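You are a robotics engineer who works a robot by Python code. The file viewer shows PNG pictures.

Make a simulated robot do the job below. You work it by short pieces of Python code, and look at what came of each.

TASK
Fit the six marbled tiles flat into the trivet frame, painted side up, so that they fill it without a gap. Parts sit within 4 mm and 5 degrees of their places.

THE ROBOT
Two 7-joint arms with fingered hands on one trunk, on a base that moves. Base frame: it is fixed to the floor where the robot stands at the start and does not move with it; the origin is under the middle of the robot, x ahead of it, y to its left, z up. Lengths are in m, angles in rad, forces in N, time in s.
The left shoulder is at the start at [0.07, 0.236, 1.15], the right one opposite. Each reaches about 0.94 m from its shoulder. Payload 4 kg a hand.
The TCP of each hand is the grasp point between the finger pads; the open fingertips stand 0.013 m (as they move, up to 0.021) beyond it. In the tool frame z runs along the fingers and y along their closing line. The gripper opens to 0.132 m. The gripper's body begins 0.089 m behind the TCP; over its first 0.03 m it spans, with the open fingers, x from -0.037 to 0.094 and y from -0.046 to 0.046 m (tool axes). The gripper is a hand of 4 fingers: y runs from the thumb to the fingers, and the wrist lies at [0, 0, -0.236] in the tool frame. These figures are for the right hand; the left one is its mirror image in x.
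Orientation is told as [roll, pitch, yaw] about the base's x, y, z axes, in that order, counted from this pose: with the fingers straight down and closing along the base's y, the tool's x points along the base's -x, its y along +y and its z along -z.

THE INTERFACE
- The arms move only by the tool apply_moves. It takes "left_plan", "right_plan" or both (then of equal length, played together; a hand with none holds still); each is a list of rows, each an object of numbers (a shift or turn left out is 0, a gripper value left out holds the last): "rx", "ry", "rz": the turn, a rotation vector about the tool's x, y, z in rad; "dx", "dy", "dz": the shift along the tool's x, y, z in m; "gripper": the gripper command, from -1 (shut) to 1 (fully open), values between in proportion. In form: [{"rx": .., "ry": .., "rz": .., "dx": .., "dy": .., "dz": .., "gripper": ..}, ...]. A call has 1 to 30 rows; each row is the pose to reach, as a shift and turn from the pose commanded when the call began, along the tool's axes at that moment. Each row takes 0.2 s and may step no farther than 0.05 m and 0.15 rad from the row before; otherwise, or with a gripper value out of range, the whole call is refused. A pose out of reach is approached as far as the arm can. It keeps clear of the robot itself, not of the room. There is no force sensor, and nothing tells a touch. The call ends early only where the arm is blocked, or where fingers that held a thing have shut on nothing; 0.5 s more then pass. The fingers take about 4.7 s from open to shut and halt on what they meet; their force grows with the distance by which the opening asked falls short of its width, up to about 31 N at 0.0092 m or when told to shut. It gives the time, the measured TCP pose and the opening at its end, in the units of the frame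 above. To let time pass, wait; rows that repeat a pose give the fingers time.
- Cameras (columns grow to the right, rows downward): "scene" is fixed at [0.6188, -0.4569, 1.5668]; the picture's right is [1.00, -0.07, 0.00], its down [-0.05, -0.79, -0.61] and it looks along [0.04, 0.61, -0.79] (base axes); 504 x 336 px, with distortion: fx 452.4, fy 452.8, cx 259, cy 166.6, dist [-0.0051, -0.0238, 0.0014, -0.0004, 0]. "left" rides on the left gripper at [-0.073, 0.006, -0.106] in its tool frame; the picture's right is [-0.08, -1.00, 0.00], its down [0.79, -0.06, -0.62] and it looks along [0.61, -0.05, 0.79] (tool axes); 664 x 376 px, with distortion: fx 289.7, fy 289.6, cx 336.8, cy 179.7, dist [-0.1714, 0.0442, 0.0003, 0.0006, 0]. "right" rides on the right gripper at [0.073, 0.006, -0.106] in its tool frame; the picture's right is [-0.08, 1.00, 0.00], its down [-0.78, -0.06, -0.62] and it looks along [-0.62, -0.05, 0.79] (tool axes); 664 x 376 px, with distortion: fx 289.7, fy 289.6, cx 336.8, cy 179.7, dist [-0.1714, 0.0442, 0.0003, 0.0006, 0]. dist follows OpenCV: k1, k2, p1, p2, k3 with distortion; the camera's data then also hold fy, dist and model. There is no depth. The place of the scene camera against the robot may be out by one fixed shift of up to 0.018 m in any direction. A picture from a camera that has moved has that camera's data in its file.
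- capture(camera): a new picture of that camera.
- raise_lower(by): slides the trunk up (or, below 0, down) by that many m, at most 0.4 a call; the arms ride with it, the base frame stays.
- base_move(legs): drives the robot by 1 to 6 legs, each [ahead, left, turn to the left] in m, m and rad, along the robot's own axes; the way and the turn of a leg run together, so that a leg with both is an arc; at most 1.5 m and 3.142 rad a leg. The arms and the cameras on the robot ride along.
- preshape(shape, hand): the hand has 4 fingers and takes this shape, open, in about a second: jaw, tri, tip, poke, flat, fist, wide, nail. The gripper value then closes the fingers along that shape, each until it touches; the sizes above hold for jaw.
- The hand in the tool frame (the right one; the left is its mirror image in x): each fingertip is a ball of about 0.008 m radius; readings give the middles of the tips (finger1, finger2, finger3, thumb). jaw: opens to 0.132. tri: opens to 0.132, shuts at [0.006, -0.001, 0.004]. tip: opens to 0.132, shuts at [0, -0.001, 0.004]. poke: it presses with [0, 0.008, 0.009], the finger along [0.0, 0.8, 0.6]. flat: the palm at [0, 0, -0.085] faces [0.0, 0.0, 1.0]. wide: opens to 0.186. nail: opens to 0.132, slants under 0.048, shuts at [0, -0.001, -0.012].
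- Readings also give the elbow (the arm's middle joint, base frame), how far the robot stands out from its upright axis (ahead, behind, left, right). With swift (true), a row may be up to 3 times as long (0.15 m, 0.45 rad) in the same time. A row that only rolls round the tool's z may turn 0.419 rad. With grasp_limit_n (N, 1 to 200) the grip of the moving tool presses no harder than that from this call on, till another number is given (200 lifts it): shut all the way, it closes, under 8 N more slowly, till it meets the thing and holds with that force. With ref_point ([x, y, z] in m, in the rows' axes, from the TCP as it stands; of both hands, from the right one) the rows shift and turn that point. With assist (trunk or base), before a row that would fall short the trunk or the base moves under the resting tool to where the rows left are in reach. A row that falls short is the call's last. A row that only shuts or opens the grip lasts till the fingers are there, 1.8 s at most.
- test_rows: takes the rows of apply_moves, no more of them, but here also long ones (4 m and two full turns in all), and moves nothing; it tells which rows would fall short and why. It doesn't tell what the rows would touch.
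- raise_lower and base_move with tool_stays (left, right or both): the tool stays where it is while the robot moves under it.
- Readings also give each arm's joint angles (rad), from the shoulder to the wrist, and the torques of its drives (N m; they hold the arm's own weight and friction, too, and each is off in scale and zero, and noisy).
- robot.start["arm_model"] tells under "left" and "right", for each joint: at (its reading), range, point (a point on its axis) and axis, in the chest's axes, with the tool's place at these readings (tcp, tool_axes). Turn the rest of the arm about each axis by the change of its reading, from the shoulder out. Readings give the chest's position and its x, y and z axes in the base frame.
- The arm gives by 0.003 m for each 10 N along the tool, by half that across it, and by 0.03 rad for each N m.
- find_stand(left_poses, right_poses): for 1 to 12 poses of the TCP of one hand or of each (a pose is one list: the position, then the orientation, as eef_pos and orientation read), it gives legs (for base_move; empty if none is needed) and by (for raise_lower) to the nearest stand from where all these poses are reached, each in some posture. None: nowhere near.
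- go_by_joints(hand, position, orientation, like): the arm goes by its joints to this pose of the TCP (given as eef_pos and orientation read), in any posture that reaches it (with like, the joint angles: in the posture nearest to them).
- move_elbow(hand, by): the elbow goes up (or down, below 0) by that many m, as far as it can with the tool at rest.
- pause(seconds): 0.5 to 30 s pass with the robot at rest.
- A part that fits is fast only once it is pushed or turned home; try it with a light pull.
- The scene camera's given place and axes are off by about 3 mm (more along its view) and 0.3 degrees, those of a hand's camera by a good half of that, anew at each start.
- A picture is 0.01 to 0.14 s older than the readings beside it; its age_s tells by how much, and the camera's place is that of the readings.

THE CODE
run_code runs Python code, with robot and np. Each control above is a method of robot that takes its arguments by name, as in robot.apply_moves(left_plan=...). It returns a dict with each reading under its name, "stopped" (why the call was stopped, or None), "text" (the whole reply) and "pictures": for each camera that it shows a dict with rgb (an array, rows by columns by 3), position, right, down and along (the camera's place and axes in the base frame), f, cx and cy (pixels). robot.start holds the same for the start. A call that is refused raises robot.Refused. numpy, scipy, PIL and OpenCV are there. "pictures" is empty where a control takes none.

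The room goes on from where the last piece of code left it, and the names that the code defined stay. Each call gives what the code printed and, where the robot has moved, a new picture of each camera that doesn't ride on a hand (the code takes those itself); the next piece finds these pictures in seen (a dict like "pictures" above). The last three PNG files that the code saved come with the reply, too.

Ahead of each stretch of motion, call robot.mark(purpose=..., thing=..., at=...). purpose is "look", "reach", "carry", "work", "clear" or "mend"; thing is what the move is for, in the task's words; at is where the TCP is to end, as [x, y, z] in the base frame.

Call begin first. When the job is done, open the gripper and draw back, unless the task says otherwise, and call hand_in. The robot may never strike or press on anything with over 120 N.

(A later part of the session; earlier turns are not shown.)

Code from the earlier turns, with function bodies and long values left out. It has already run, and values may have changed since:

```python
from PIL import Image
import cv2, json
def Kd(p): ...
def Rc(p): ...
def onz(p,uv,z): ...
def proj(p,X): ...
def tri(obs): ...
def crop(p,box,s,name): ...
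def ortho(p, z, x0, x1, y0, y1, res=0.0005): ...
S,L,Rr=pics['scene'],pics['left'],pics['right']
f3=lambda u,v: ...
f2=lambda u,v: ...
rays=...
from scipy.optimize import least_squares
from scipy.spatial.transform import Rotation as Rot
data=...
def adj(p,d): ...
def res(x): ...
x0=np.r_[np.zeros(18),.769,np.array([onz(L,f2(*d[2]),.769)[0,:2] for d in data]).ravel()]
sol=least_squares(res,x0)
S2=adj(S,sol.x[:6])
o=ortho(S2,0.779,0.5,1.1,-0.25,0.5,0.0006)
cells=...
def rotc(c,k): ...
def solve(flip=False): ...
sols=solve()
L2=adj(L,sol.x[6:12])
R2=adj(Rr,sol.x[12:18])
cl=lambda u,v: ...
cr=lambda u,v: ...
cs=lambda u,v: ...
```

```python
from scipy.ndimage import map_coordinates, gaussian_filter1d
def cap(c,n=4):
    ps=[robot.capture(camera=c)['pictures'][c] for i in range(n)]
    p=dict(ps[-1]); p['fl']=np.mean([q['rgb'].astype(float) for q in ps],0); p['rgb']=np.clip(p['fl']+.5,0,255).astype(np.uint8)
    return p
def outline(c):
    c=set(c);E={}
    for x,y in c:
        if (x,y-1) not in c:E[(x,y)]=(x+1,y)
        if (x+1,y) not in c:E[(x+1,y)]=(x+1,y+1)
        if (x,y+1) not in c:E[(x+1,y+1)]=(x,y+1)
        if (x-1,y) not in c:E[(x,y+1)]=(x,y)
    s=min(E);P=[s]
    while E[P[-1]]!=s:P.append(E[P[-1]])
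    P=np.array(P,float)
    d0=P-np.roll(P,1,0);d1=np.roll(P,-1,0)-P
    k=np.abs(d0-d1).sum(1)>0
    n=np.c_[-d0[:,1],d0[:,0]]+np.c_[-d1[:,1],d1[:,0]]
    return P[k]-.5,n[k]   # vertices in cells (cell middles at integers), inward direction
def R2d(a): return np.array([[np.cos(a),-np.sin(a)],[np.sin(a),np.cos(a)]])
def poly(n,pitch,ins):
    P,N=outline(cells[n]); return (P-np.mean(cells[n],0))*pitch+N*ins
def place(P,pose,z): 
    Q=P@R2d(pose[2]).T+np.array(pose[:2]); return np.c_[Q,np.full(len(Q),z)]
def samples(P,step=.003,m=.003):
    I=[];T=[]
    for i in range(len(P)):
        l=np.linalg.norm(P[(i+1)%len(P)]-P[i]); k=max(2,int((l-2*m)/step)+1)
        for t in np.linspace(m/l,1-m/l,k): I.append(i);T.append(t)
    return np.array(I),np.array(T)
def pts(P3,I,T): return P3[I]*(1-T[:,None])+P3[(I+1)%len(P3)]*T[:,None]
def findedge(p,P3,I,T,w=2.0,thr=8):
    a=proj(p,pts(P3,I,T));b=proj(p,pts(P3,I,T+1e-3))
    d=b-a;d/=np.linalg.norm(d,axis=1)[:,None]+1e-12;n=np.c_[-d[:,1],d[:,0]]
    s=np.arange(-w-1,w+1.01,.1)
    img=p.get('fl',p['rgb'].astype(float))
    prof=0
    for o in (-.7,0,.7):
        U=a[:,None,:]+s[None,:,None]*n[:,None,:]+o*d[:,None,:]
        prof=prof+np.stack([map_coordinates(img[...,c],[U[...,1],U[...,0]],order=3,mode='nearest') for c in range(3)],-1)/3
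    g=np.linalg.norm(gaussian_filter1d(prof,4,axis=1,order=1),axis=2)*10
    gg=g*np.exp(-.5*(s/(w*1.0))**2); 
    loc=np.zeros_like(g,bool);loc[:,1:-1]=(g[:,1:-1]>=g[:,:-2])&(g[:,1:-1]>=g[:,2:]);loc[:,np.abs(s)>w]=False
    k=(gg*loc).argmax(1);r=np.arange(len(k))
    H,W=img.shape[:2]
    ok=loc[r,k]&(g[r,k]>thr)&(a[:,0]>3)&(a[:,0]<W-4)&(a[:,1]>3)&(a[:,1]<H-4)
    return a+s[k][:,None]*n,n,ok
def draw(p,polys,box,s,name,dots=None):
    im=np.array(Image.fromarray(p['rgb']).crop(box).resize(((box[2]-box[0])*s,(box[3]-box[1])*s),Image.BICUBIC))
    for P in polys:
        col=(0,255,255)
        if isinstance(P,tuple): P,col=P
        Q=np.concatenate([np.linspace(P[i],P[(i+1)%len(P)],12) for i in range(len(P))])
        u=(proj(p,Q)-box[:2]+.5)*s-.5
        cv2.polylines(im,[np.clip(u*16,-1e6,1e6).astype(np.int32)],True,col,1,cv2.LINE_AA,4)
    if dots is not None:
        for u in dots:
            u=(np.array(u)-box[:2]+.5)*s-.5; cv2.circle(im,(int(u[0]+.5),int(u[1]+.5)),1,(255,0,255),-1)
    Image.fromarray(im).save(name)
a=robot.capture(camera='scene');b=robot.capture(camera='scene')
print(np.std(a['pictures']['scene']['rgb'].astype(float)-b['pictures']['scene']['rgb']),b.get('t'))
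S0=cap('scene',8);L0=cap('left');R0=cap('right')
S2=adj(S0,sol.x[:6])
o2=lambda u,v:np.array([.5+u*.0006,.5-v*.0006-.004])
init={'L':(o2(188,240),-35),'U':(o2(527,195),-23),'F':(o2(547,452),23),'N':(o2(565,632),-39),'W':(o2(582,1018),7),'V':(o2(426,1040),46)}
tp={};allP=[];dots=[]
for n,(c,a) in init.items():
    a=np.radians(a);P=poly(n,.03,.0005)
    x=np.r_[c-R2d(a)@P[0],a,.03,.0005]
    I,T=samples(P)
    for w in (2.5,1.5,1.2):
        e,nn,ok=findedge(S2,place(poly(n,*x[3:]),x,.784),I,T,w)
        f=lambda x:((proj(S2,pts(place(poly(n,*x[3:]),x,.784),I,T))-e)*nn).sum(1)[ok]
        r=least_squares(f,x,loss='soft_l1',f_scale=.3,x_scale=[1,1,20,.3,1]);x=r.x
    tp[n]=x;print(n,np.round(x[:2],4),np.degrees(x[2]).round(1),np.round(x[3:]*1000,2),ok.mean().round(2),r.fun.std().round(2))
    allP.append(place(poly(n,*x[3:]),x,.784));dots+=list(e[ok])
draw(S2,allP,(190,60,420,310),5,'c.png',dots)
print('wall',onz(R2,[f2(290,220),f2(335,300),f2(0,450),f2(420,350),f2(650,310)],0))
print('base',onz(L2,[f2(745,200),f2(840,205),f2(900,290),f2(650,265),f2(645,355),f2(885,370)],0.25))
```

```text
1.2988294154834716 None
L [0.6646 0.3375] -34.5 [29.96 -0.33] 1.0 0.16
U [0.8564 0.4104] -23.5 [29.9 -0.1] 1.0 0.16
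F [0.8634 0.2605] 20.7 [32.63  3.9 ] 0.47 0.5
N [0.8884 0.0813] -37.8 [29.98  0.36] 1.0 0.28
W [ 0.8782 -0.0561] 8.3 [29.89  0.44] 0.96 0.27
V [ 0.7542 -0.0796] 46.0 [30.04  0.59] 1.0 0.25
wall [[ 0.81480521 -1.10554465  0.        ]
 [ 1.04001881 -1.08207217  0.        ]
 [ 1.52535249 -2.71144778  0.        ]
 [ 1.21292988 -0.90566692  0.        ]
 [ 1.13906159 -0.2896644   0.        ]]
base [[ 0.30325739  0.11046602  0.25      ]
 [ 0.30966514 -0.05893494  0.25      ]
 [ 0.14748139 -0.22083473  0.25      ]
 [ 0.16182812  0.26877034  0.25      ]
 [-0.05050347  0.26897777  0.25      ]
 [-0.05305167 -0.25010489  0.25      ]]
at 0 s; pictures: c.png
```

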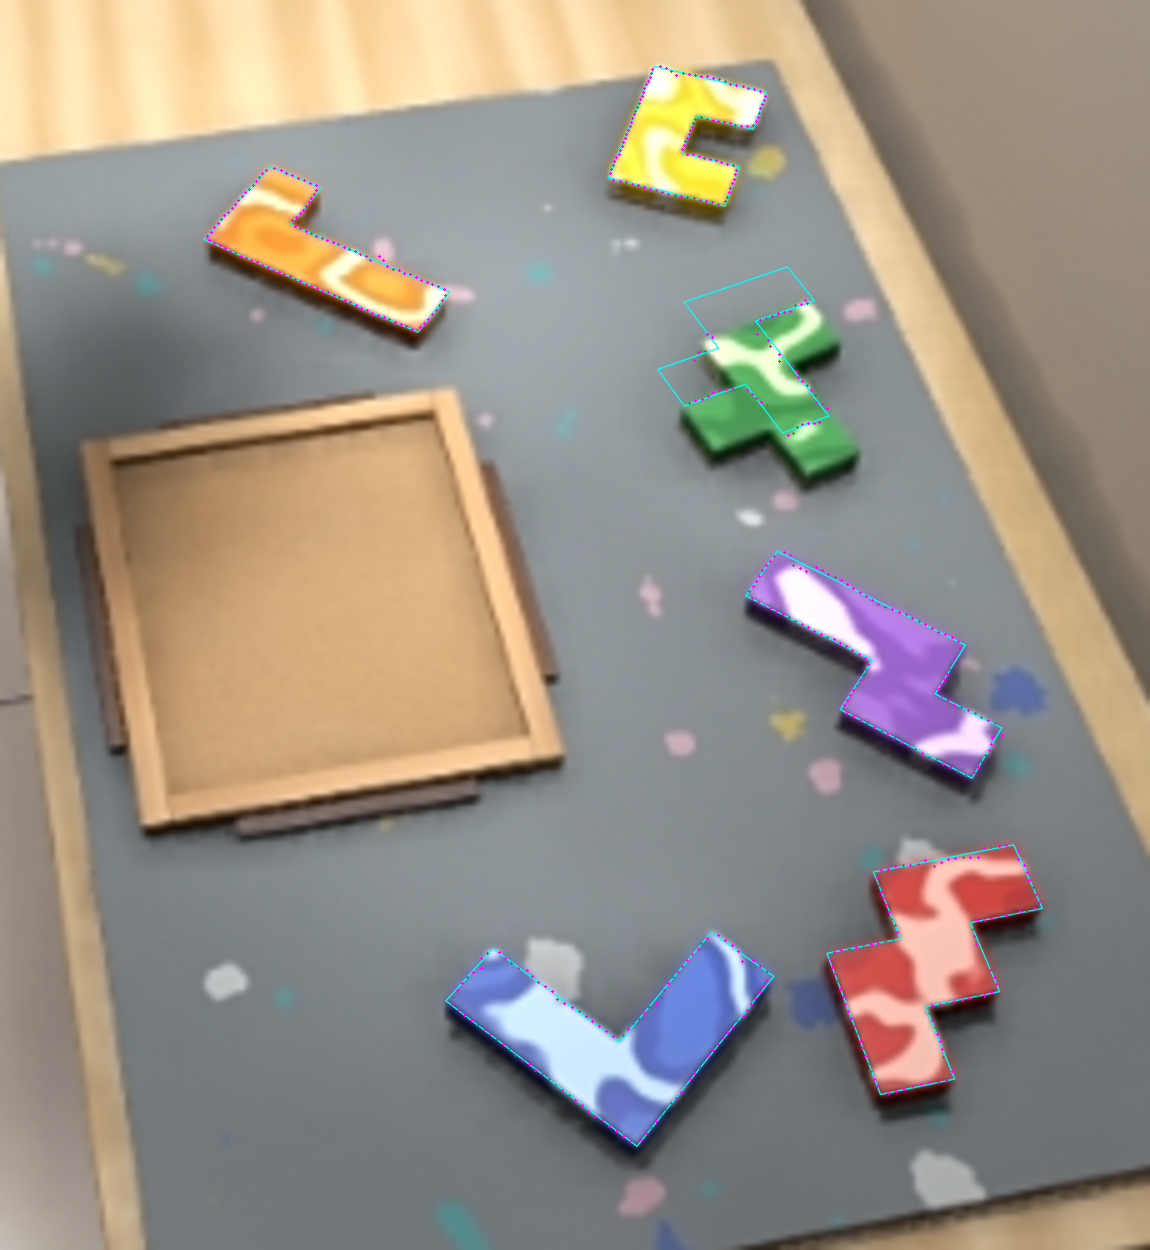

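```python
def fit2d(p,P,x0,z,ws=(2.5,1.5,1.2),mask=None,step=.003):
    x=np.array(x0[:3],float);I,T=samples(P,step)
    for w in ws:
        e,nn,ok=findedge(p,place(P,x,z),I,T,w)
        if mask is not None: ok&=mask(e)
        f=lambda x:((proj(p,pts(place(P,x,z),I,T))-e)*nn).sum(1)[ok]
        r=least_squares(f,x,loss='cauchy',f_scale=.4,x_scale=[1,1,20]);x=r.x
    return x,e[ok],ok.mean(),r.fun.std()
P=poly('F',.03,.0004);a=np.radians(23)
x,e,o,s=fit2d(S2,P,np.r_[o2(566,494)-R2d(a)@P[0],a],.784);tp['F']=x;print(x,np.degrees(x[2]),o,s)
rect=lambda w,h:np.array([[-w,-h],[w,-h],[w,h],[-w,h]])/2
out=[]
for w0,h0 in [(.174,.205),(.151,.181)]:
    x=np.array([.650,.134,np.radians(7.2),w0,h0]);I,T=samples(rect(w0,h0))
    for w in (1.5,1.2,1):
        e,nn,ok=findedge(S2,place(rect(*x[3:]),x,.781),I,T,w,5)
        r=least_squares(lambda x:((proj(S2,pts(place(rect(*x[3:]),x,.781),I,T))-e)*nn).sum(1)[ok],x,loss='soft_l1',f_scale=.3);x=r.x
    print(x,np.degrees(x[2]),r.fun.std());out.append(place(rect(*x[3:]),x,.781))
fr=x[:3].copy()
draw(S2,out+[place(P,tp['F'],.784)],(190,100,380,240),7,'c.png')
# kinematics
AM=robot.start['arm_model']
def fk(q,hand='left',full=False):
    m=AM[hand];R=np.eye(3);t=np.zeros(3);P=[]
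    for i in range(7):
        ax=np.array(m['axis'][i]);ax=ax/np.linalg.norm(ax);p=np.array(m['point'][i])
        Ri=Rot.from_rotvec(ax*(q[i]-m['at'][i])).as_matrix()
        P.append(R@p+t)
        t=R@(p-Ri@p)+t;R=R@Ri
    o=(R@np.array(m['tcp'])+t,R@np.array(m['tool_axes']).T)
    return o+(np.array(P),) if full else o
R00=np.diag([-1.,1,-1])
def Rtool(rpy): return Rot.from_euler('xyz',rpy).as_matrix()@R00
print(fk(AM['left']['at'],full=True))
print(robot.find_stand(left_poses=[[tp[n][0],tp[n][1],.785,0,0,y] for n in tp for y in (1.5,)]+[[.65,.13,.8,0,0,1.5]]))
```

```text
[0.87078898 0.23534902 0.39211051] 22.466277316667334 0.9905660377358491 0.2087577299534328
[0.65043264 0.13452255 0.13022067 0.17409951 0.20460175] 7.461095046484805 0.10856224269204535
[0.65055855 0.13447477 0.13035891 0.15202388 0.18140046] 7.469015117111233 0.11747541396915914
(array([ 0.6072,  0.2543, -0.0476]), array([[-1.0e+00,  3.0e-04,  6.4e-03],
       [ 3.0e-04,  1.0e+00, -2.0e-04],
       [-6.4e-03, -2.0e-04, -1.0e+00]]), array([[6.580e-02, 1.624e-01, 5.000e-04],
       [6.580e-02, 2.356e-01, 5.000e-04],
       [1.317e-01, 2.641e-01, 7.600e-02],
       [3.077e-01, 3.124e-01, 2.398e-01],
       [5.673e-01, 2.027e-01, 2.336e-01],
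       [6.057e-01, 2.543e-01, 1.887e-01],
       [6.060e-01, 2.543e-01, 1.337e-01]]))
{'stopped': None, 'text': 'legs: [[0.225, -0.075, 0.0], [0.0, 0.0, -0.262]]\nby: -0.1', 'legs': [[0.225, -0.075, 0.0], [0.0, 0.0, -0.262]], 'by': -0.1, 'pictures': {}}
at 0 s; pictures: scene, c.png
```

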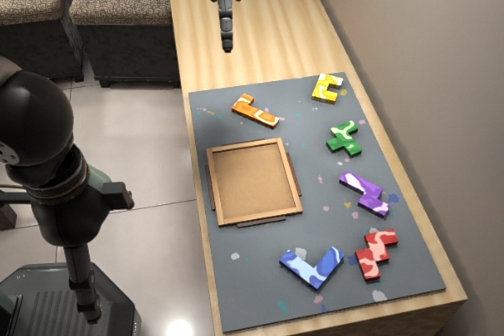

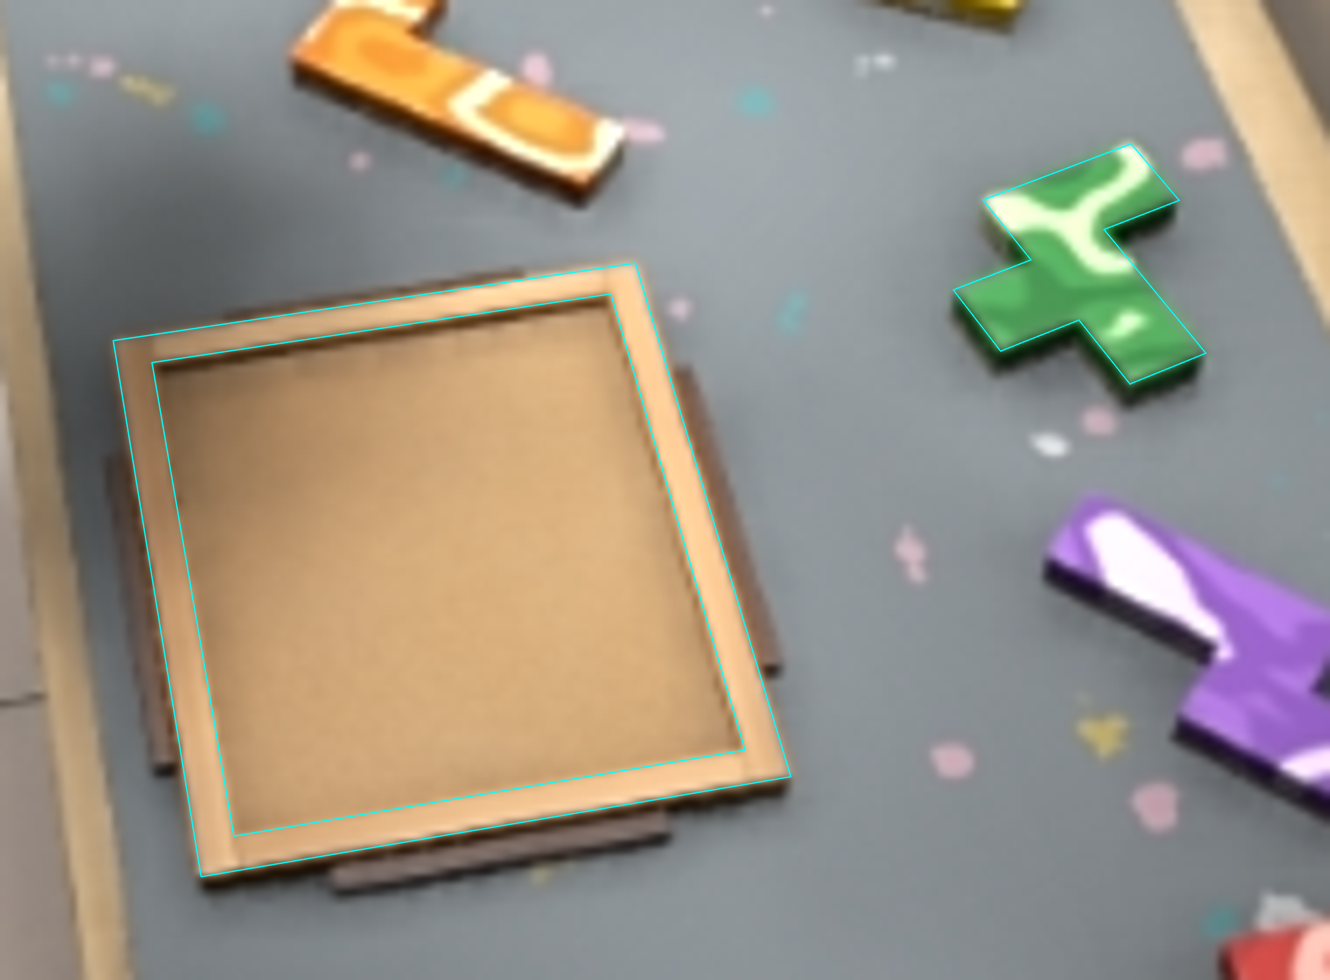

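```python
lim=np.array(AM['left']['range'])
def ik(p,R,q0,qr=None):
    qr=q0 if qr is None else qr
    def f(q):
        a,b=fk(q); return np.r_[(a-p)*10,Rot.from_matrix(b@R.T).as_rotvec()*3,(q-qr)*.01*np.array([1,1,1,1,1,1,.1])]
    r=least_squares(f,np.clip(q0,lim[:,0]+.06,lim[:,1]-.06),bounds=(lim[:,0]+.05,lim[:,1]-.05))
    return r.x,np.linalg.norm(r.fun[:6])
q0=np.array(AM['left']['at'])
for st in [(0.12,0.04,-0.65,1.15),(0.12,0.04,-0.65,1.05)]:
    print(st);Rb=Rot.from_euler('z',st[2]).as_matrix();c=np.array([st[0],st[1],st[3]])
    for n,xy in list((n,tp[n][:2]) for n in tp)+[('fr',(.6,.17)),('fr2',(.69,.08))]:
        q,e=ik(Rb.T@(np.r_[xy,.79]-c),Rb.T@Rtool([0,0,1.5]),q0+np.r_[np.zeros(6),2])
        print(n,q.round(2),round(e,4),'yaw range',np.degrees(1.5+np.array([-3,3])-q[6]).round(), 'elbow',(Rb@fk(q,full=True)[2][3]+c).round(2))
```

```text
(0.12, 0.04, -0.65, 1.15)
L [ 1.53  1.92 -1.7   2.03 -1.42 -0.06 -0.88] 0.0002 yaw range [-35. 308.] elbow [0.45 0.51 1.15]
U [ 2.16  1.42 -2.52  1.05 -1.3   0.25 -1.37] 0.0001 yaw range [ -7. 337.] elbow [0.58 0.42 1.17]
F [ 2.05  1.16 -2.52  1.28 -1.14  0.32 -0.89] 0.0001 yaw range [-35. 309.] elbow [0.62 0.34 1.2 ]
N [ 1.92  0.79 -2.52  1.17 -1.    0.48 -0.58] 0.0 yaw range [-53. 291.] elbow [0.66 0.22 1.22]
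W [ 1.82  0.47 -2.52  0.99 -0.94  0.62 -0.38] 0.0 yaw range [-64. 280.] elbow [0.65 0.11 1.21]
V [ 2.    0.54 -2.51  1.56 -0.87  0.37 -0.01] 0.0001 yaw range [-85. 258.] elbow [0.64 0.14 1.26]
fr [ 2.31  1.54 -2.52  2.37 -1.42 -0.13 -0.18] 0.0216 yaw range [-75. 268.] elbow [0.55 0.44 1.15]
fr2 [ 2.16  1.07 -2.52  2.03 -1.09  0.07 -0.15] 0.0001 yaw range [-78. 266.] elbow [0.63 0.32 1.23]
(0.12, 0.04, -0.65, 1.05)
L [ 2.29  1.52 -2.52  1.72 -1.42  0.04 -0.81] 1.5635 yaw range [-39. 304.] elbow [0.56 0.44 1.05]
U [ 2.22  1.3  -2.52  0.86 -1.42  0.34 -1.48] 0.4303 yaw range [ -1. 343.] elbow [0.6  0.39 1.1 ]
F [ 2.29  1.15 -2.52  1.28 -1.39  0.34 -0.97] 0.0001 yaw range [-31. 313.] elbow [0.61 0.35 1.14]
N [ 2.11  0.78 -2.52  1.19 -1.2   0.55 -0.67] 0.0 yaw range [-48. 296.] elbow [0.64 0.23 1.16]
W [ 1.99  0.46 -2.52  1.01 -1.12  0.71 -0.47] 0.0 yaw range [-59. 285.] elbow [0.64 0.12 1.16]
V [ 2.2   0.55 -2.49  1.61 -1.    0.51 -0.04] 0.0001 yaw range [-84. 260.] elbow [0.62 0.16 1.21]
fr [ 2.53  1.26 -2.52  2.44 -1.42  0.17  0.06] 0.4885 yaw range [-90. 254.] elbow [0.58 0.39 1.14]
fr2 [ 2.45  1.08 -2.52  2.09 -1.27  0.26 -0.13] 0.0001 yaw range [-78. 265.] elbow [0.6  0.34 1.17]
at 0 s; pictures: none, as the robot has not moved
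```

```python
from scipy.optimize import minimize
def margin(p,R,q0):
    def eq(x):
        a,b=fk(x[:7]); return np.r_[(a-p)*5,Rot.from_matrix(b@R.T).as_rotvec()]
    def ine(x): return np.r_[x[:6]-lim[:6,0]-x[7],lim[:6,1]-x[:6]-x[7],x[3]-.3-x[7]]
    r=minimize(lambda x:-x[7],np.r_[q0,0],jac=lambda x:np.r_[np.zeros(7),-1],constraints=[{'type':'eq','fun':eq},{'type':'ineq','fun':ine}],method='SLSQP',options={'maxiter':25,'ftol':1e-4})
    return (r.x[7] if np.abs(eq(r.x)).max()<1e-2 else -1),r.x[:7]
import time;t=time.time()
for st in [(0.12,0.04,-0.65,1.15),(0.12,0.04,-0.65,1.25),(0.15,0.03,-0.5,1.15),(0.15,0.03,-0.5,1.22),(0.15,0.03,-0.5,1.28),(0.17,0.06,-0.5,1.25),(0.17,0.06,-0.5,1.30)]:
    Rb=Rot.from_euler('z',st[2]).as_matrix();c=np.array([st[0],st[1],st[3]]);o={}
    for n,xyz in list((n,np.r_[tp[n][:2],.785]) for n in 'LUW')+[('Lh',(.665,.34,.86)),('fr',(.6,.17,.84)),('fr2',(.6,.08,.84))]:
        m,q=margin(Rb.T@(np.array(xyz)-c),Rb.T@Rtool([0,0,1.5]),np.array([1.8,1.1,-2.1,1.5,-1.1,.2,-.5]));o[n]=round(float(m),2)
    print(st,o,round(time.time()-t))
```

```text
(0.12, 0.04, -0.65, 1.15) {'L': 0.44, 'U': 0.16, 'W': 0.31, 'Lh': 0.39, 'fr': -0.12, 'fr2': 0.14} 0
(0.12, 0.04, -0.65, 1.25) {'L': 0.59, 'U': 0.45, 'W': 0.35, 'Lh': 0.48, 'fr': 0.21, 'fr2': 0.27} 0
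(0.15, 0.03, -0.5, 1.15) {'L': 0.41, 'U': 0.22, 'W': 0.32, 'Lh': 0.35, 'fr': 0.06, 'fr2': 0.15} 1
(0.15, 0.03, -0.5, 1.22) {'L': 0.5, 'U': 0.37, 'W': 0.37, 'Lh': 0.4, 'fr': 0.15, 'fr2': 0.23} 1
(0.15, 0.03, -0.5, 1.28) {'L': 0.61, 'U': 0.5, 'W': 0.23, 'Lh': 0.48, 'fr': 0.26, 'fr2': 0.33} 1
(0.17, 0.06, -0.5, 1.25) {'L': 0.47, 'U': 0.43, 'W': 0.37, 'Lh': 0.35, 'fr': 0.16, 'fr2': 0.26} 1
(0.17, 0.06, -0.5, 1.3) {'L': 0.57, 'U': 0.53, 'W': 0.2, 'Lh': 0.43, 'fr': 0.26, 'fr2': 0.36} 1
at 0 s; pictures: none, as the robot has not moved
```

```python
robot.mark(purpose='reach',thing='green marbled tile',at=[0.871,0.235,0.79])
r=robot.base_move(legs=[[0.142,0.057,-0.5]]);print(r['stopped'])
r=robot.raise_lower(by=0.08)
r=robot.preshape(shape='tip',hand='left');print(r['text'])
last=r
```

```text
None
t: 4.3
left_eef_pos: [0.8167, -0.0456, 1.1779]
left_orientation: [0.002, 0.002, -0.488]
left_grip_width: 0.1318
left_shape: tip
left_fingertips: [[-0.0229, 0.0935, -0.0046], [-0.0007, 0.0738, 0.0057], [0.0229, 0.0933, -0.0047], [-0.0001, -0.0764, 0.0028]]
left_joint angles: [2.423, 0.276, -2.498, 1.204, -1.36, 0.962, -2.506]
left_joint torques: [20.01, -1.31, 4.61, -7.04, -0.1, -0.09, 0.02]
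left_elbow: [0.5752, 0.1472, 1.4695]
right_eef_pos: [0.4693, -0.3492, 1.1433]
right_orientation: [0.001, 0.002, -0.49]
right_grip_width: 0.1319
right_shape: jaw
right_fingertips: [[0.0227, 0.0746, 0.0043], [0.0006, 0.0746, 0.005], [-0.0234, 0.0745, 0.0057], [-0.0002, -0.0755, 0.0042]]
right_joint angles: [2.419, 0.628, -1.936, 1.988, -1.461, 0.675, 1.271]
right_joint torques: [14.96, -2.68, 6.77, -5.4, 0.08, -0.12, -0.13]
right_elbow: [0.2052, -0.4789, 1.4453]
trunk travel left (down, up): [-0.71, 0.23]
robot x, y, heading: [0.1558, 0.0189, -0.492]
stands out: [0.716, 0.288, 0.393, 0.492]
chest position: [0.1593, 0.0176, 1.2302]
chest axes: [[0.8827, -0.4699, -0.0036], [0.4699, 0.8827, 0.0001], [0.0031, -0.0018, 1.0]]
at 4 s; pictures: scene
```

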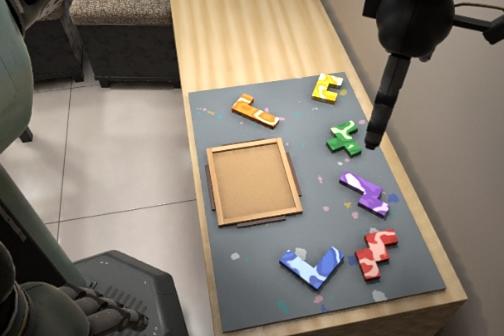

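```python
views=[]
def look(tag,n=3):
    p=cap('left',n);p['tag']=tag
    p['tcp']=np.array(last['left_eef_pos']);p['rpy']=np.array(last['left_orientation']);p['tips']=np.array(last['left_fingertips'])
    views.append(p);return p
p=look('after base');crop(p,(0,0,664,376),2,'l.png')
cmd={'p':np.array(last['left_eef_pos']),'R':Rtool(last['left_orientation']),'yaw':last['left_orientation'][2],'g':1.0}
gv=lambda w:float(np.clip(w/0.132*2-1,-1,1))
def mkrows(poses):
    rows=[]
    for P,R,g in poses:
        d=cmd['R'].T@(np.array(P)-cmd['p']);rv=Rot.from_matrix(cmd['R'].T@R).as_rotvec()
        row=dict(dx=float(d[0]),dy=float(d[1]),dz=float(d[2]),rx=float(rv[0]),ry=float(rv[1]),rz=float(rv[2]))
        if g is not None: row['gripper']=float(g)
        rows.append(row)
    return rows
def prof(n,a=.25):
    t=np.arange(1,n+1)/n;v=1/(1-a)
    return np.where(t<a,v*t*t/(2*a),np.where(t>1-a,1-v*(1-t)**2/(2*a),v*(t-a/2)))
def path(P,yaw,g=None,ctrl=(),n=None,vs=.03,R=None,rwin=(0,1)):
    # Bezier from the commanded pose by control points to P, turning on the way
    C=np.array([cmd['p'],*ctrl,P],float);u=np.linspace(0,1,400)
    from math import comb
    k=len(C)-1;B=sum(comb(k,i)*(u**i*(1-u)**(k-i))[:,None]*C[i] for i in range(k+1))
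    s=np.r_[0,np.cumsum(np.linalg.norm(np.diff(B,axis=0),axis=1))]
    dy=yaw-cmd['yaw'];R=Rtool([0,0,yaw]) if R is None else R
    if n is None: n=int(min(30,max(2,np.ceil(s[-1]/vs*1.33),np.ceil(abs(dy)/.135*1.33/(rwin[1]-rwin[0])))))
    f=prof(n);Rz=lambda a:Rot.from_euler('z',a).as_matrix()
    rest=Rot.from_matrix((Rz(dy)@cmd['R']).T@R).as_rotvec()
    out=[]
    for t in f:
        tr=np.clip((t-rwin[0])/(rwin[1]-rwin[0]),0,1)
        out.append((np.array([np.interp(t*s[-1],s,B[:,j]) for j in range(3)]),Rz(dy*tr)@cmd['R']@Rot.from_rotvec(rest*tr).as_matrix(),None if g is None else cmd['g']+(g-cmd['g'])*min(1,t*1.3)))
    return out
def run(poses,**kw):
    global last
    r=robot.apply_moves(left_plan=mkrows(poses),**kw);last=r
    for P,R,g in poses:
        y=Rot.from_matrix(R@R00).as_euler('xyz')[2]
        cmd['yaw']+=(y-cmd['yaw']+np.pi)%(2*np.pi)-np.pi
        if g is not None: cmd['g']=g
    cmd['p']=np.array(poses[-1][0]);cmd['R']=poses[-1][1]
    print('stopped',r['stopped'],'t',r['t'],'pos',r['left_eef_pos'],'err mm',((np.array(r['left_eef_pos'])-cmd['p'])*1000).round(1),'rpy',r['left_orientation'],'yaw cmd',round(cmd['yaw'],3),'w',r['left_grip_width'])
    print('   q',r['left_joint angles'],'tips',r['left_fingertips'][1],r['left_fingertips'][3],'chest',r['chest position'],'tq',r['left_joint torques'])
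    return r
def grasp_xy(n,pose,c): return pose[:2]+R2d(pose[2])@((np.array(c)-np.mean(cells[n],0))*.03)
gF=grasp_xy('F',tp['F'],(1,1));print(gF)
ps=path(np.r_[gF,.86],tp['F'][2],gv(.110),ctrl=[np.r_[gF,.96]])
print(len(ps),robot.test_rows(left_plan=mkrows(ps))['text'])
```

```text
[0.87308182 0.22980439]
20 every row is in reach
left fingertips at the last pose, as now bent (base frame): [[0.858, 0.325, 0.865], [0.844, 0.298, 0.855], [0.815, 0.308, 0.865], [0.901, 0.159, 0.858]]
at 4 s; pictures: scene, l.png
```

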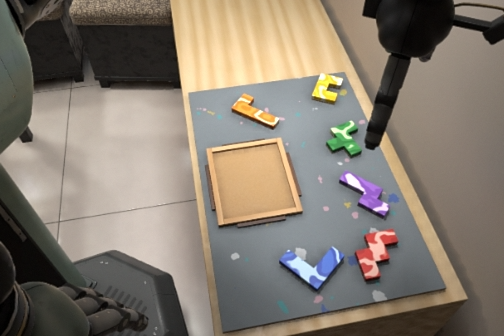

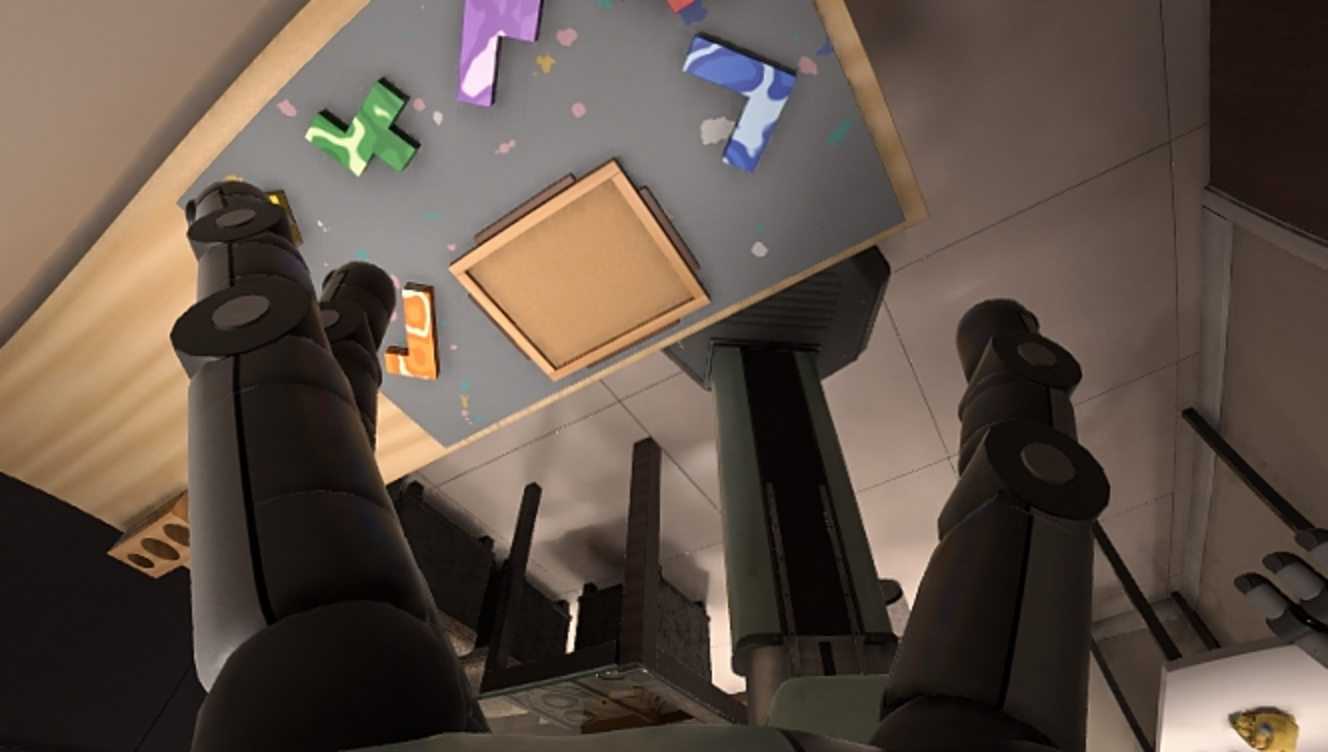

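```python
robot.mark(purpose='reach',thing='green marbled tile',at=[float(gF[0]),float(gF[1]),0.79])
r=run(path(np.r_[gF,.85],tp['F'][2],gv(.106),ctrl=[np.r_[gF,.96]]))
p=look('over F');
draw(p,[place(poly(n,.03,.0005),tp[n],.784) for n in tp]+[place(rect(.152,.182),fr,.781)],(0,0,664,376),2,'l.png')
crop(p,(200,0,480,160),5,'c.png')
```

```text
stopped None t 9.2 pos [0.873, 0.2312, 0.8527] err mm [-0.1  1.4  2.7] rpy [-0.002, 0.004, 0.388] yaw cmd 0.392 w 0.1058
   q [1.827, 1.063, -2.206, 1.33, -1.192, 0.218, -1.997] tips [-0.0002, 0.0609, 0.005] [-0.0006, -0.0613, 0.0041] chest [0.1594, 0.0195, 1.2302] tq [16.84, -3.89, 8.27, -3.78, -0.16, 0.05, 0.09]
at 9 s; pictures: scene, l.png, c.png
```

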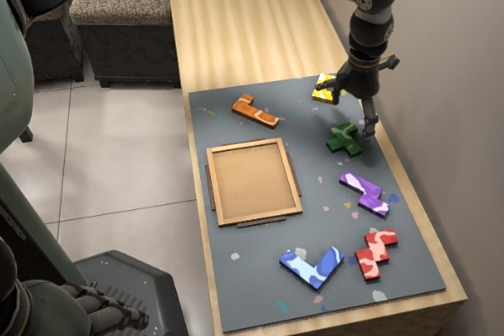

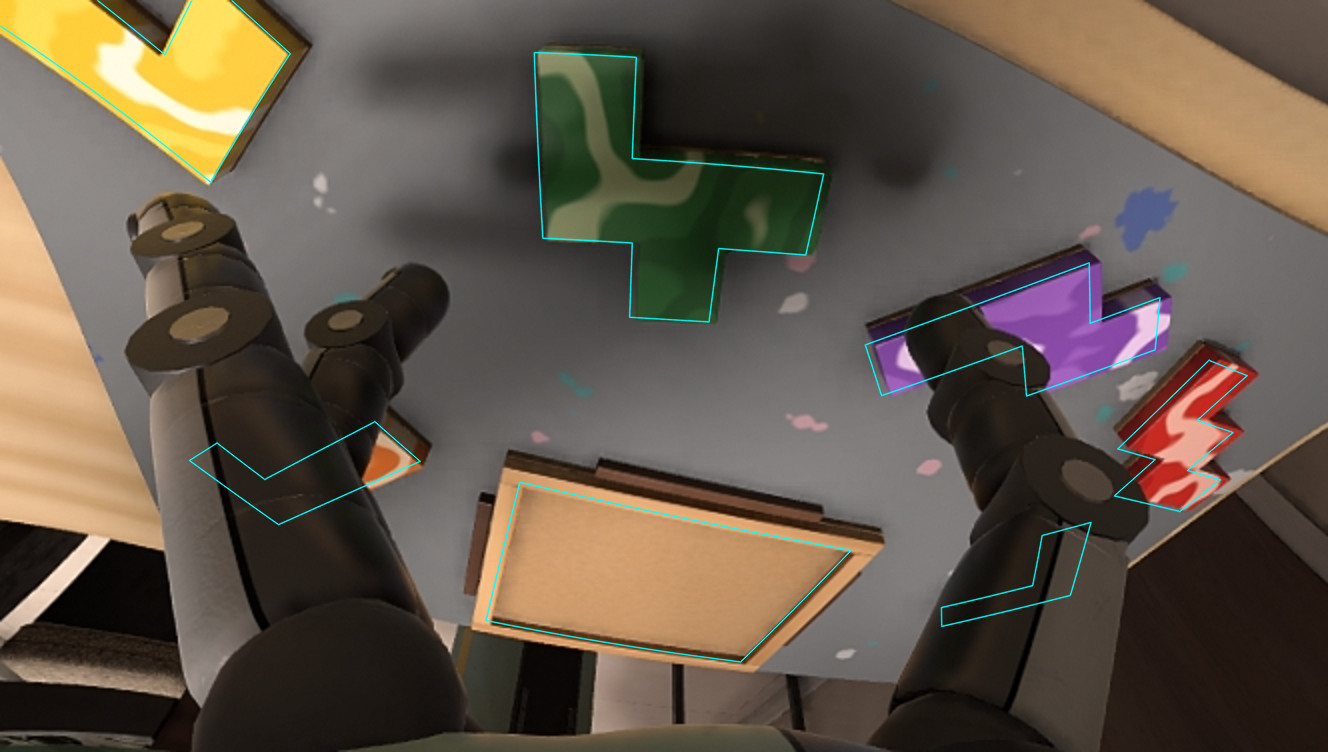

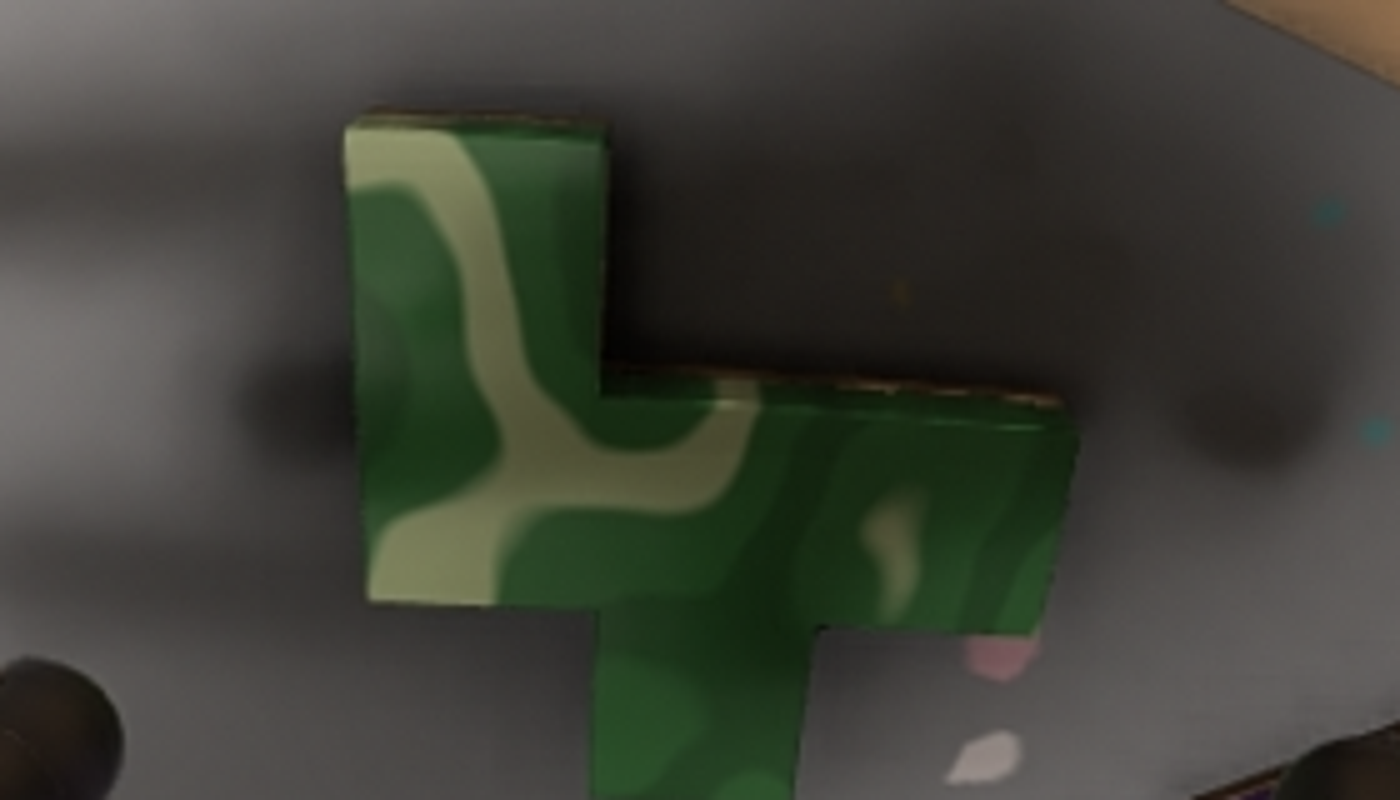

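```python
def cropg(p,box,s,name,g=.55):
    q={'rgb':(255*(p['fl']/255)**g).astype(np.uint8)};crop(q,box,s,name)
cropg(p,(420,110,640,270),7,'c.png')
cropg(p,(0,0,170,100),8,'c2.png')
cropg(p,(225,215,450,345),7,'c3.png')
```

```text
at 9 s; pictures: c.png, c2.png, c3.png
```

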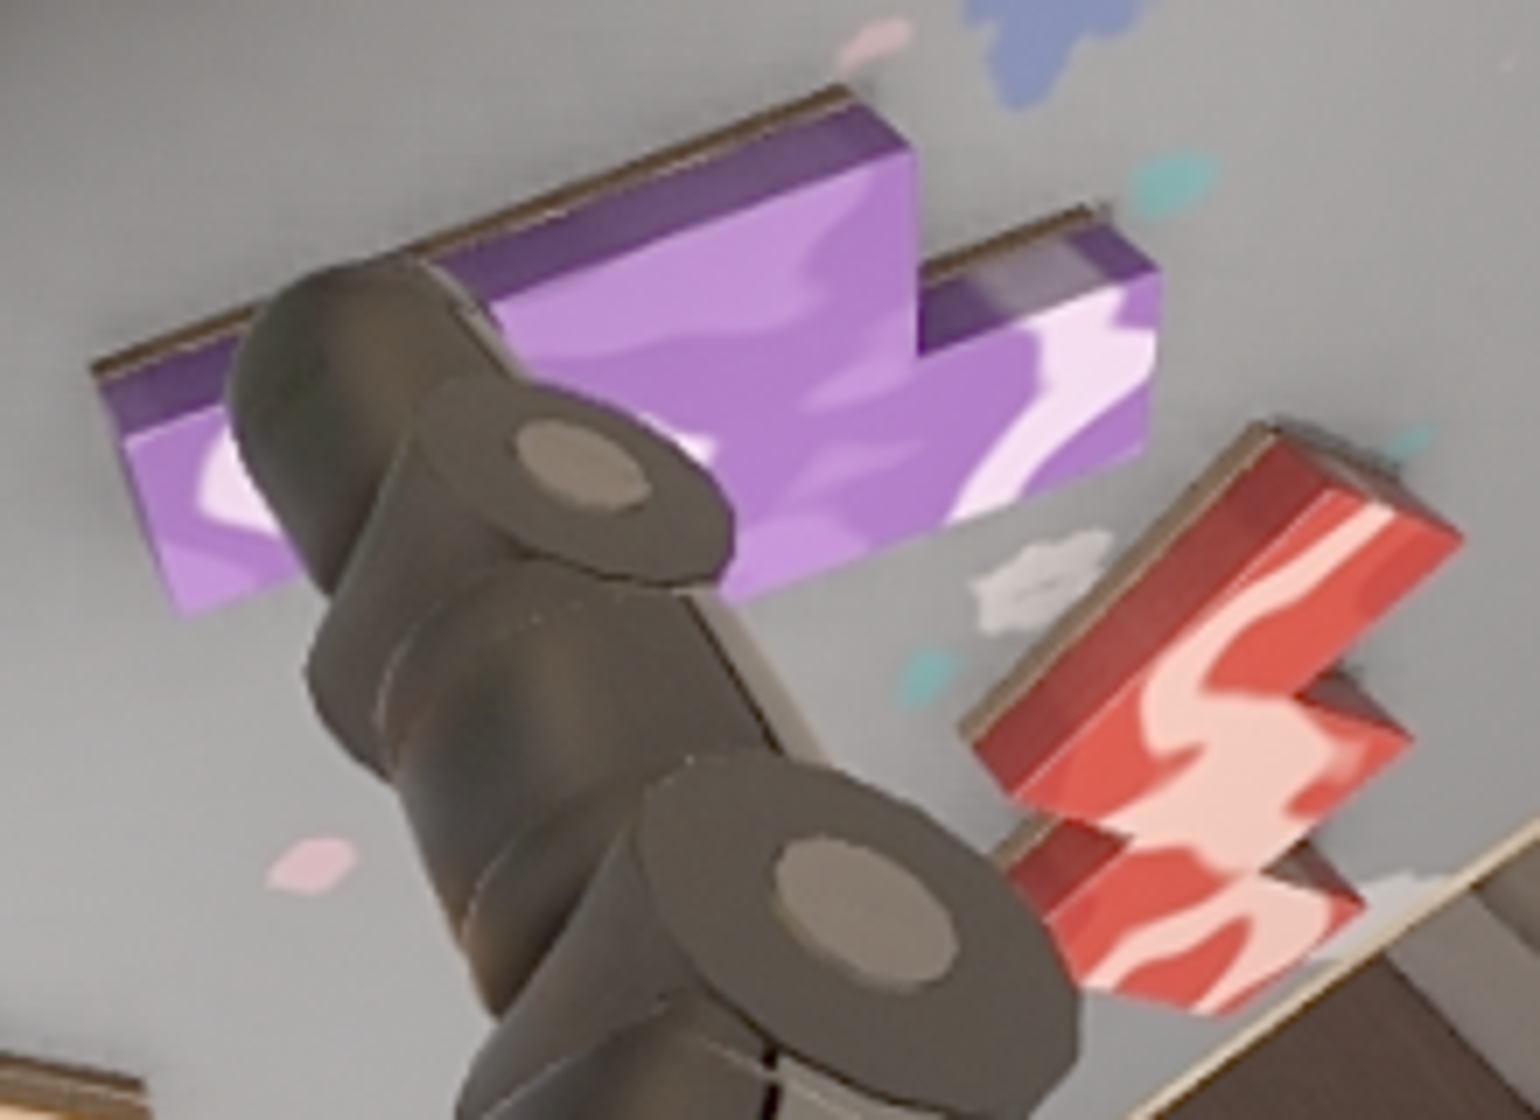

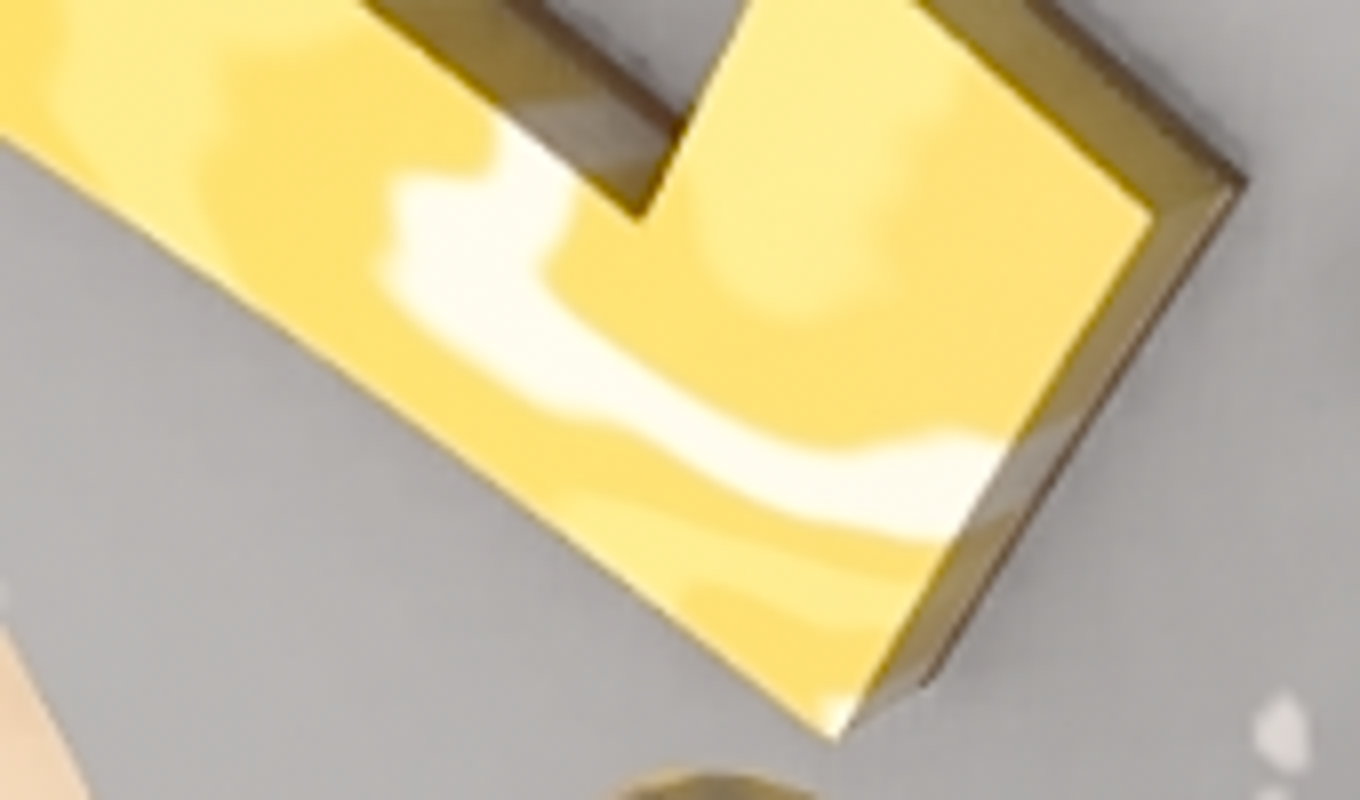

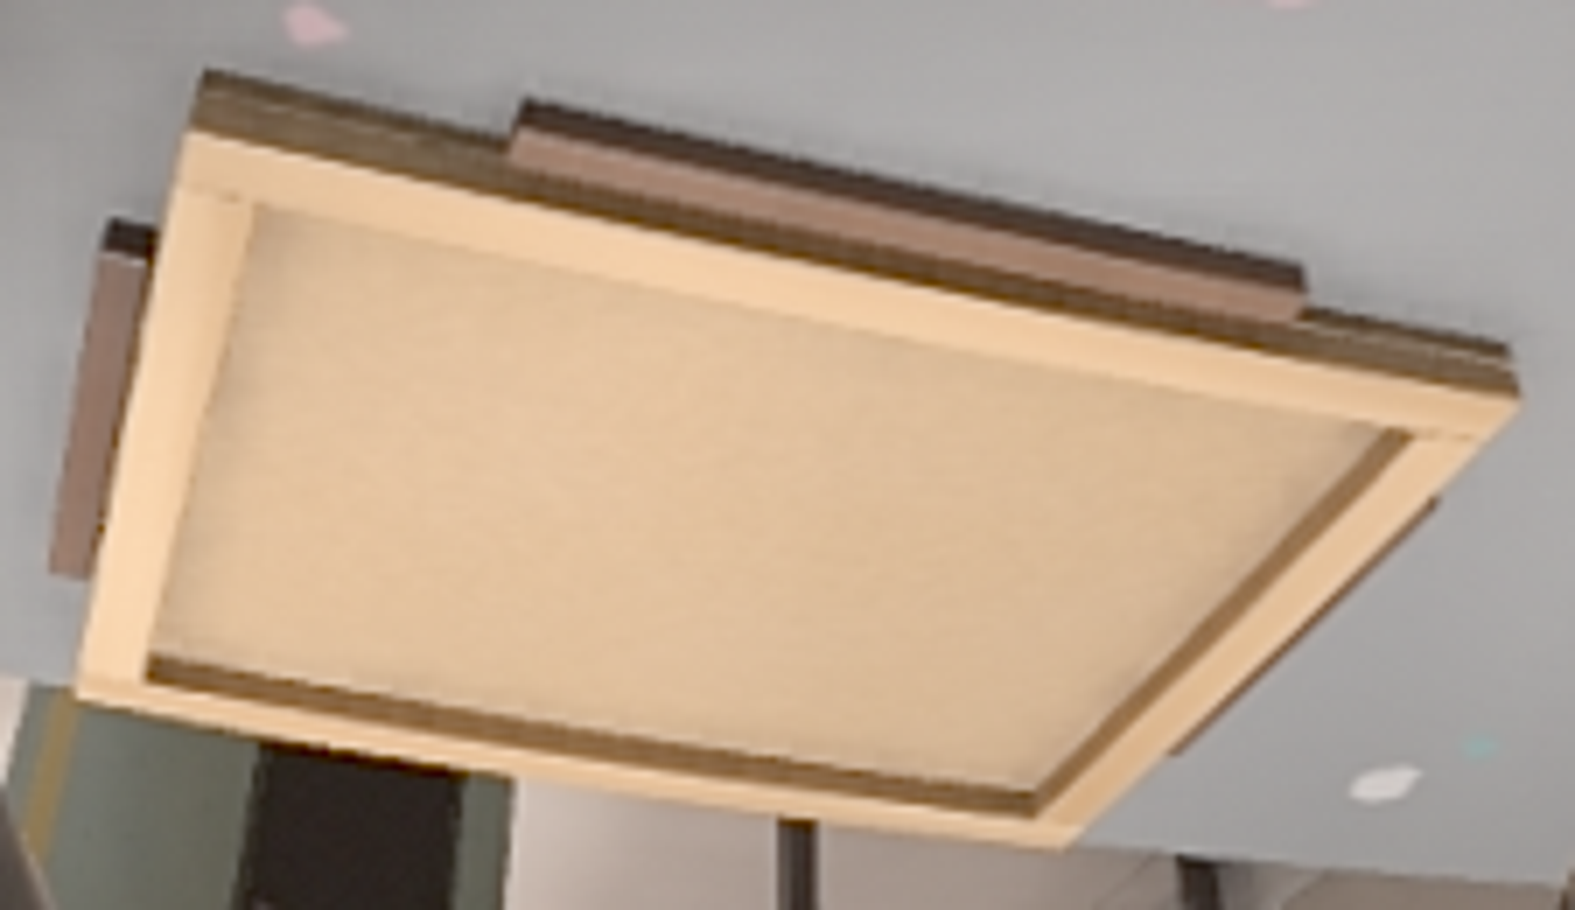

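```python
L0['tcp']=np.array(robot.start['left_eef_pos']);L0['rpy']=np.array(robot.start['left_orientation']);L0['tips']=np.array(robot.start['left_fingertips'])
def fmask(p):
    if 'fm' in p: return p['fm']
    H,W=p['rgb'].shape[:2];m=np.zeros((H,W),bool)
    if 'tips' in p:
        R=Rtool(p['rpy']);vv,uu=np.mgrid[0:H:2,0:W:2];v=rays(p,np.c_[uu.ravel(),vv.ravel()]);mm=np.zeros(len(v),bool)
        for t in p['tips']:
            s=np.sign(t[1]);ym=s*max(abs(t[1])*.55+.036,0)
            if abs(t[1])>.085: ym=s*.072
            K=np.array([t,[t[0],t[1]*.45+ym*.55+s*.003,t[2]-.02],[t[0],ym,-.048],[t[0],s*.04,-.09]]);rr=[.0095,.0125,.014,.016]
            for i in range(3):
                for f in np.linspace(0,1,7):
                    c=p['tcp']+R@(K[i]*(1-f)+K[i+1]*f)-p['position'];r_=rr[i]*(1-f)+rr[i+1]*f
                    d=v@c;mm|=(d>0)&(c@c-d*d<r_*r_)
        m=cv2.resize(mm.reshape(vv.shape).astype(np.uint8),(W,H),interpolation=cv2.INTER_NEAREST)>0
        m[345:]=True
    p['fm']=m;return m
def free(p,e):
    m=fmask(p);H,W=m.shape
    return ~m[np.clip(e[:,1].round().astype(int),0,H-1),np.clip(e[:,0].round().astype(int),0,W-1)]
names=list('LUFNWV')
VS=[S0,L0,views[0],views[1]]
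for v in VS: fmask(v)
def unpack(x):
    d=dict(sc=x[0:6],lc=x[6:12],zt=x[12],zr=x[13],fr=x[14:17],fo=x[17:19],fi=x[19:21],pitch=x[21],ins=x[22],bias=x[23:25])
    d['tp']={n:x[25+3*i:28+3*i] for i,n in enumerate(names)};d['vw']=x[43:].reshape(-1,6);return d
def cams(d): return [adj(S0,d['sc'])]+[adj(v,d['lc']+w) for v,w in zip(VS[1:],d['vw'])]
def shapes(d): return [place(poly(n,d['pitch'],d['ins']),d['tp'][n],d['zt']) for n in names]+[place(rect(*d['fo']),d['fr'],d['zr']),place(rect(*d['fi']),d['fr'],d['zr'])]
def contrast(p,e,n):
    g=p['fl'].mean(2);f=lambda u:map_coordinates(g,[u[:,1],u[:,0]],order=1,mode='nearest')
    a,b=f(e+1.5*n),f(e-1.5*n);return (b-a)/(a+b+1)
x=np.r_[sol.x[:6],sol.x[6:12],.784,.781,fr,.174,.2045,.152,.182,.03,.0005,0,0,np.concatenate([tp[n][:3] for n in names]),np.zeros(18)]
for w in (5,3,2,1.5,1.2):
    d=unpack(x);obs=[]
    for ci,c in enumerate(cams(d)):
        for si,P in enumerate(shapes(d)):
            I,T=samples(P,.005);e,nn,ok=findedge(c,P,I,T,min(w,1.5) if ci==0 else (w if ci==3 else min(w,2.5)),5);ok&=free(c,e)
            if ok.sum()>2: obs.append((ci,si,I[ok],T[ok],e[ok],nn[ok],contrast(c,e[ok],nn[ok])))
    def f(x):
        d=unpack(x);C=cams(d);P=shapes(d)
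        o=[(((proj(C[ci],pts(P[si],I,T))-e)*nn).sum(1)+k*d['bias'][min(ci,1)])/.4 for ci,si,I,T,e,nn,k in obs]
        o=np.concatenate(o);o=np.sign(o)*np.sqrt(np.log1p(o*o))
        return np.r_[o,d['sc'][:3]/.01,d['sc'][3:]/.005,d['lc'][:3]/.002,d['lc'][3:]/.003,(d['vw']/np.r_[[.0004]*3,[.001]*3]).ravel()]
    r=least_squares(f,x,x_scale='jac',max_nfev=15);x=r.x
    print(w,len(r.fun),r.cost)
d=unpack(x);BA=d
for k,v in d.items(): print(k,v if k=='tp' else np.round(v,5))
C=cams(d);q=dict(C[3]);q['rgb']=q['rgb'].copy();q['rgb'][fmask(q),2]=120
draw(q,shapes(d),(0,0,664,376),2,'l.png',np.concatenate([o[4] for o in obs if o[0]==3]))
```

```text
5 1864 265.9975216051092
3 1860 190.42202858654315
2 1860 183.2728599750282
1.5 1860 175.82373191260297
1.2 1857 163.38334142507784
sc [ 0.01155 -0.01158  0.00376  0.0011   0.00212  0.00185]
lc [-0.00276  0.00082  0.00085  0.0006  -0.00159 -0.00433]
zt 0.78736
zr 0.78429
fr [0.65081 0.13452 0.13256]
fo [0.1737  0.20373]
fi [0.15146 0.18129]
pitch 0.02988
ins 0.00056
bias [0.28227 0.277  ]
tp {'L': array([ 0.66429548,  0.33693763, -0.59854645]), 'U': array([ 0.85519343,  0.40980587, -0.40648727]), 'F': array([0.87056846, 0.23529766, 0.39843591]), 'N': array([ 0.88879413,  0.08164707, -0.66107899]), 'W': array([ 0.87889655, -0.05515874,  0.14865868]), 'V': array([ 0.75498521, -0.07892044,  0.80285194])}
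vw [[ 1.2e-04 -9.0e-05 -4.1e-04 -7.3e-04 -6.0e-04 -2.1e-04]
 [-1.0e-04  1.7e-04 -1.4e-04  2.7e-04  4.0e-04 -7.2e-04]
 [-1.3e-04 -4.0e-05  5.8e-04  5.3e-04  2.0e-05  4.5e-04]]
at 9 s; pictures: l.png
```

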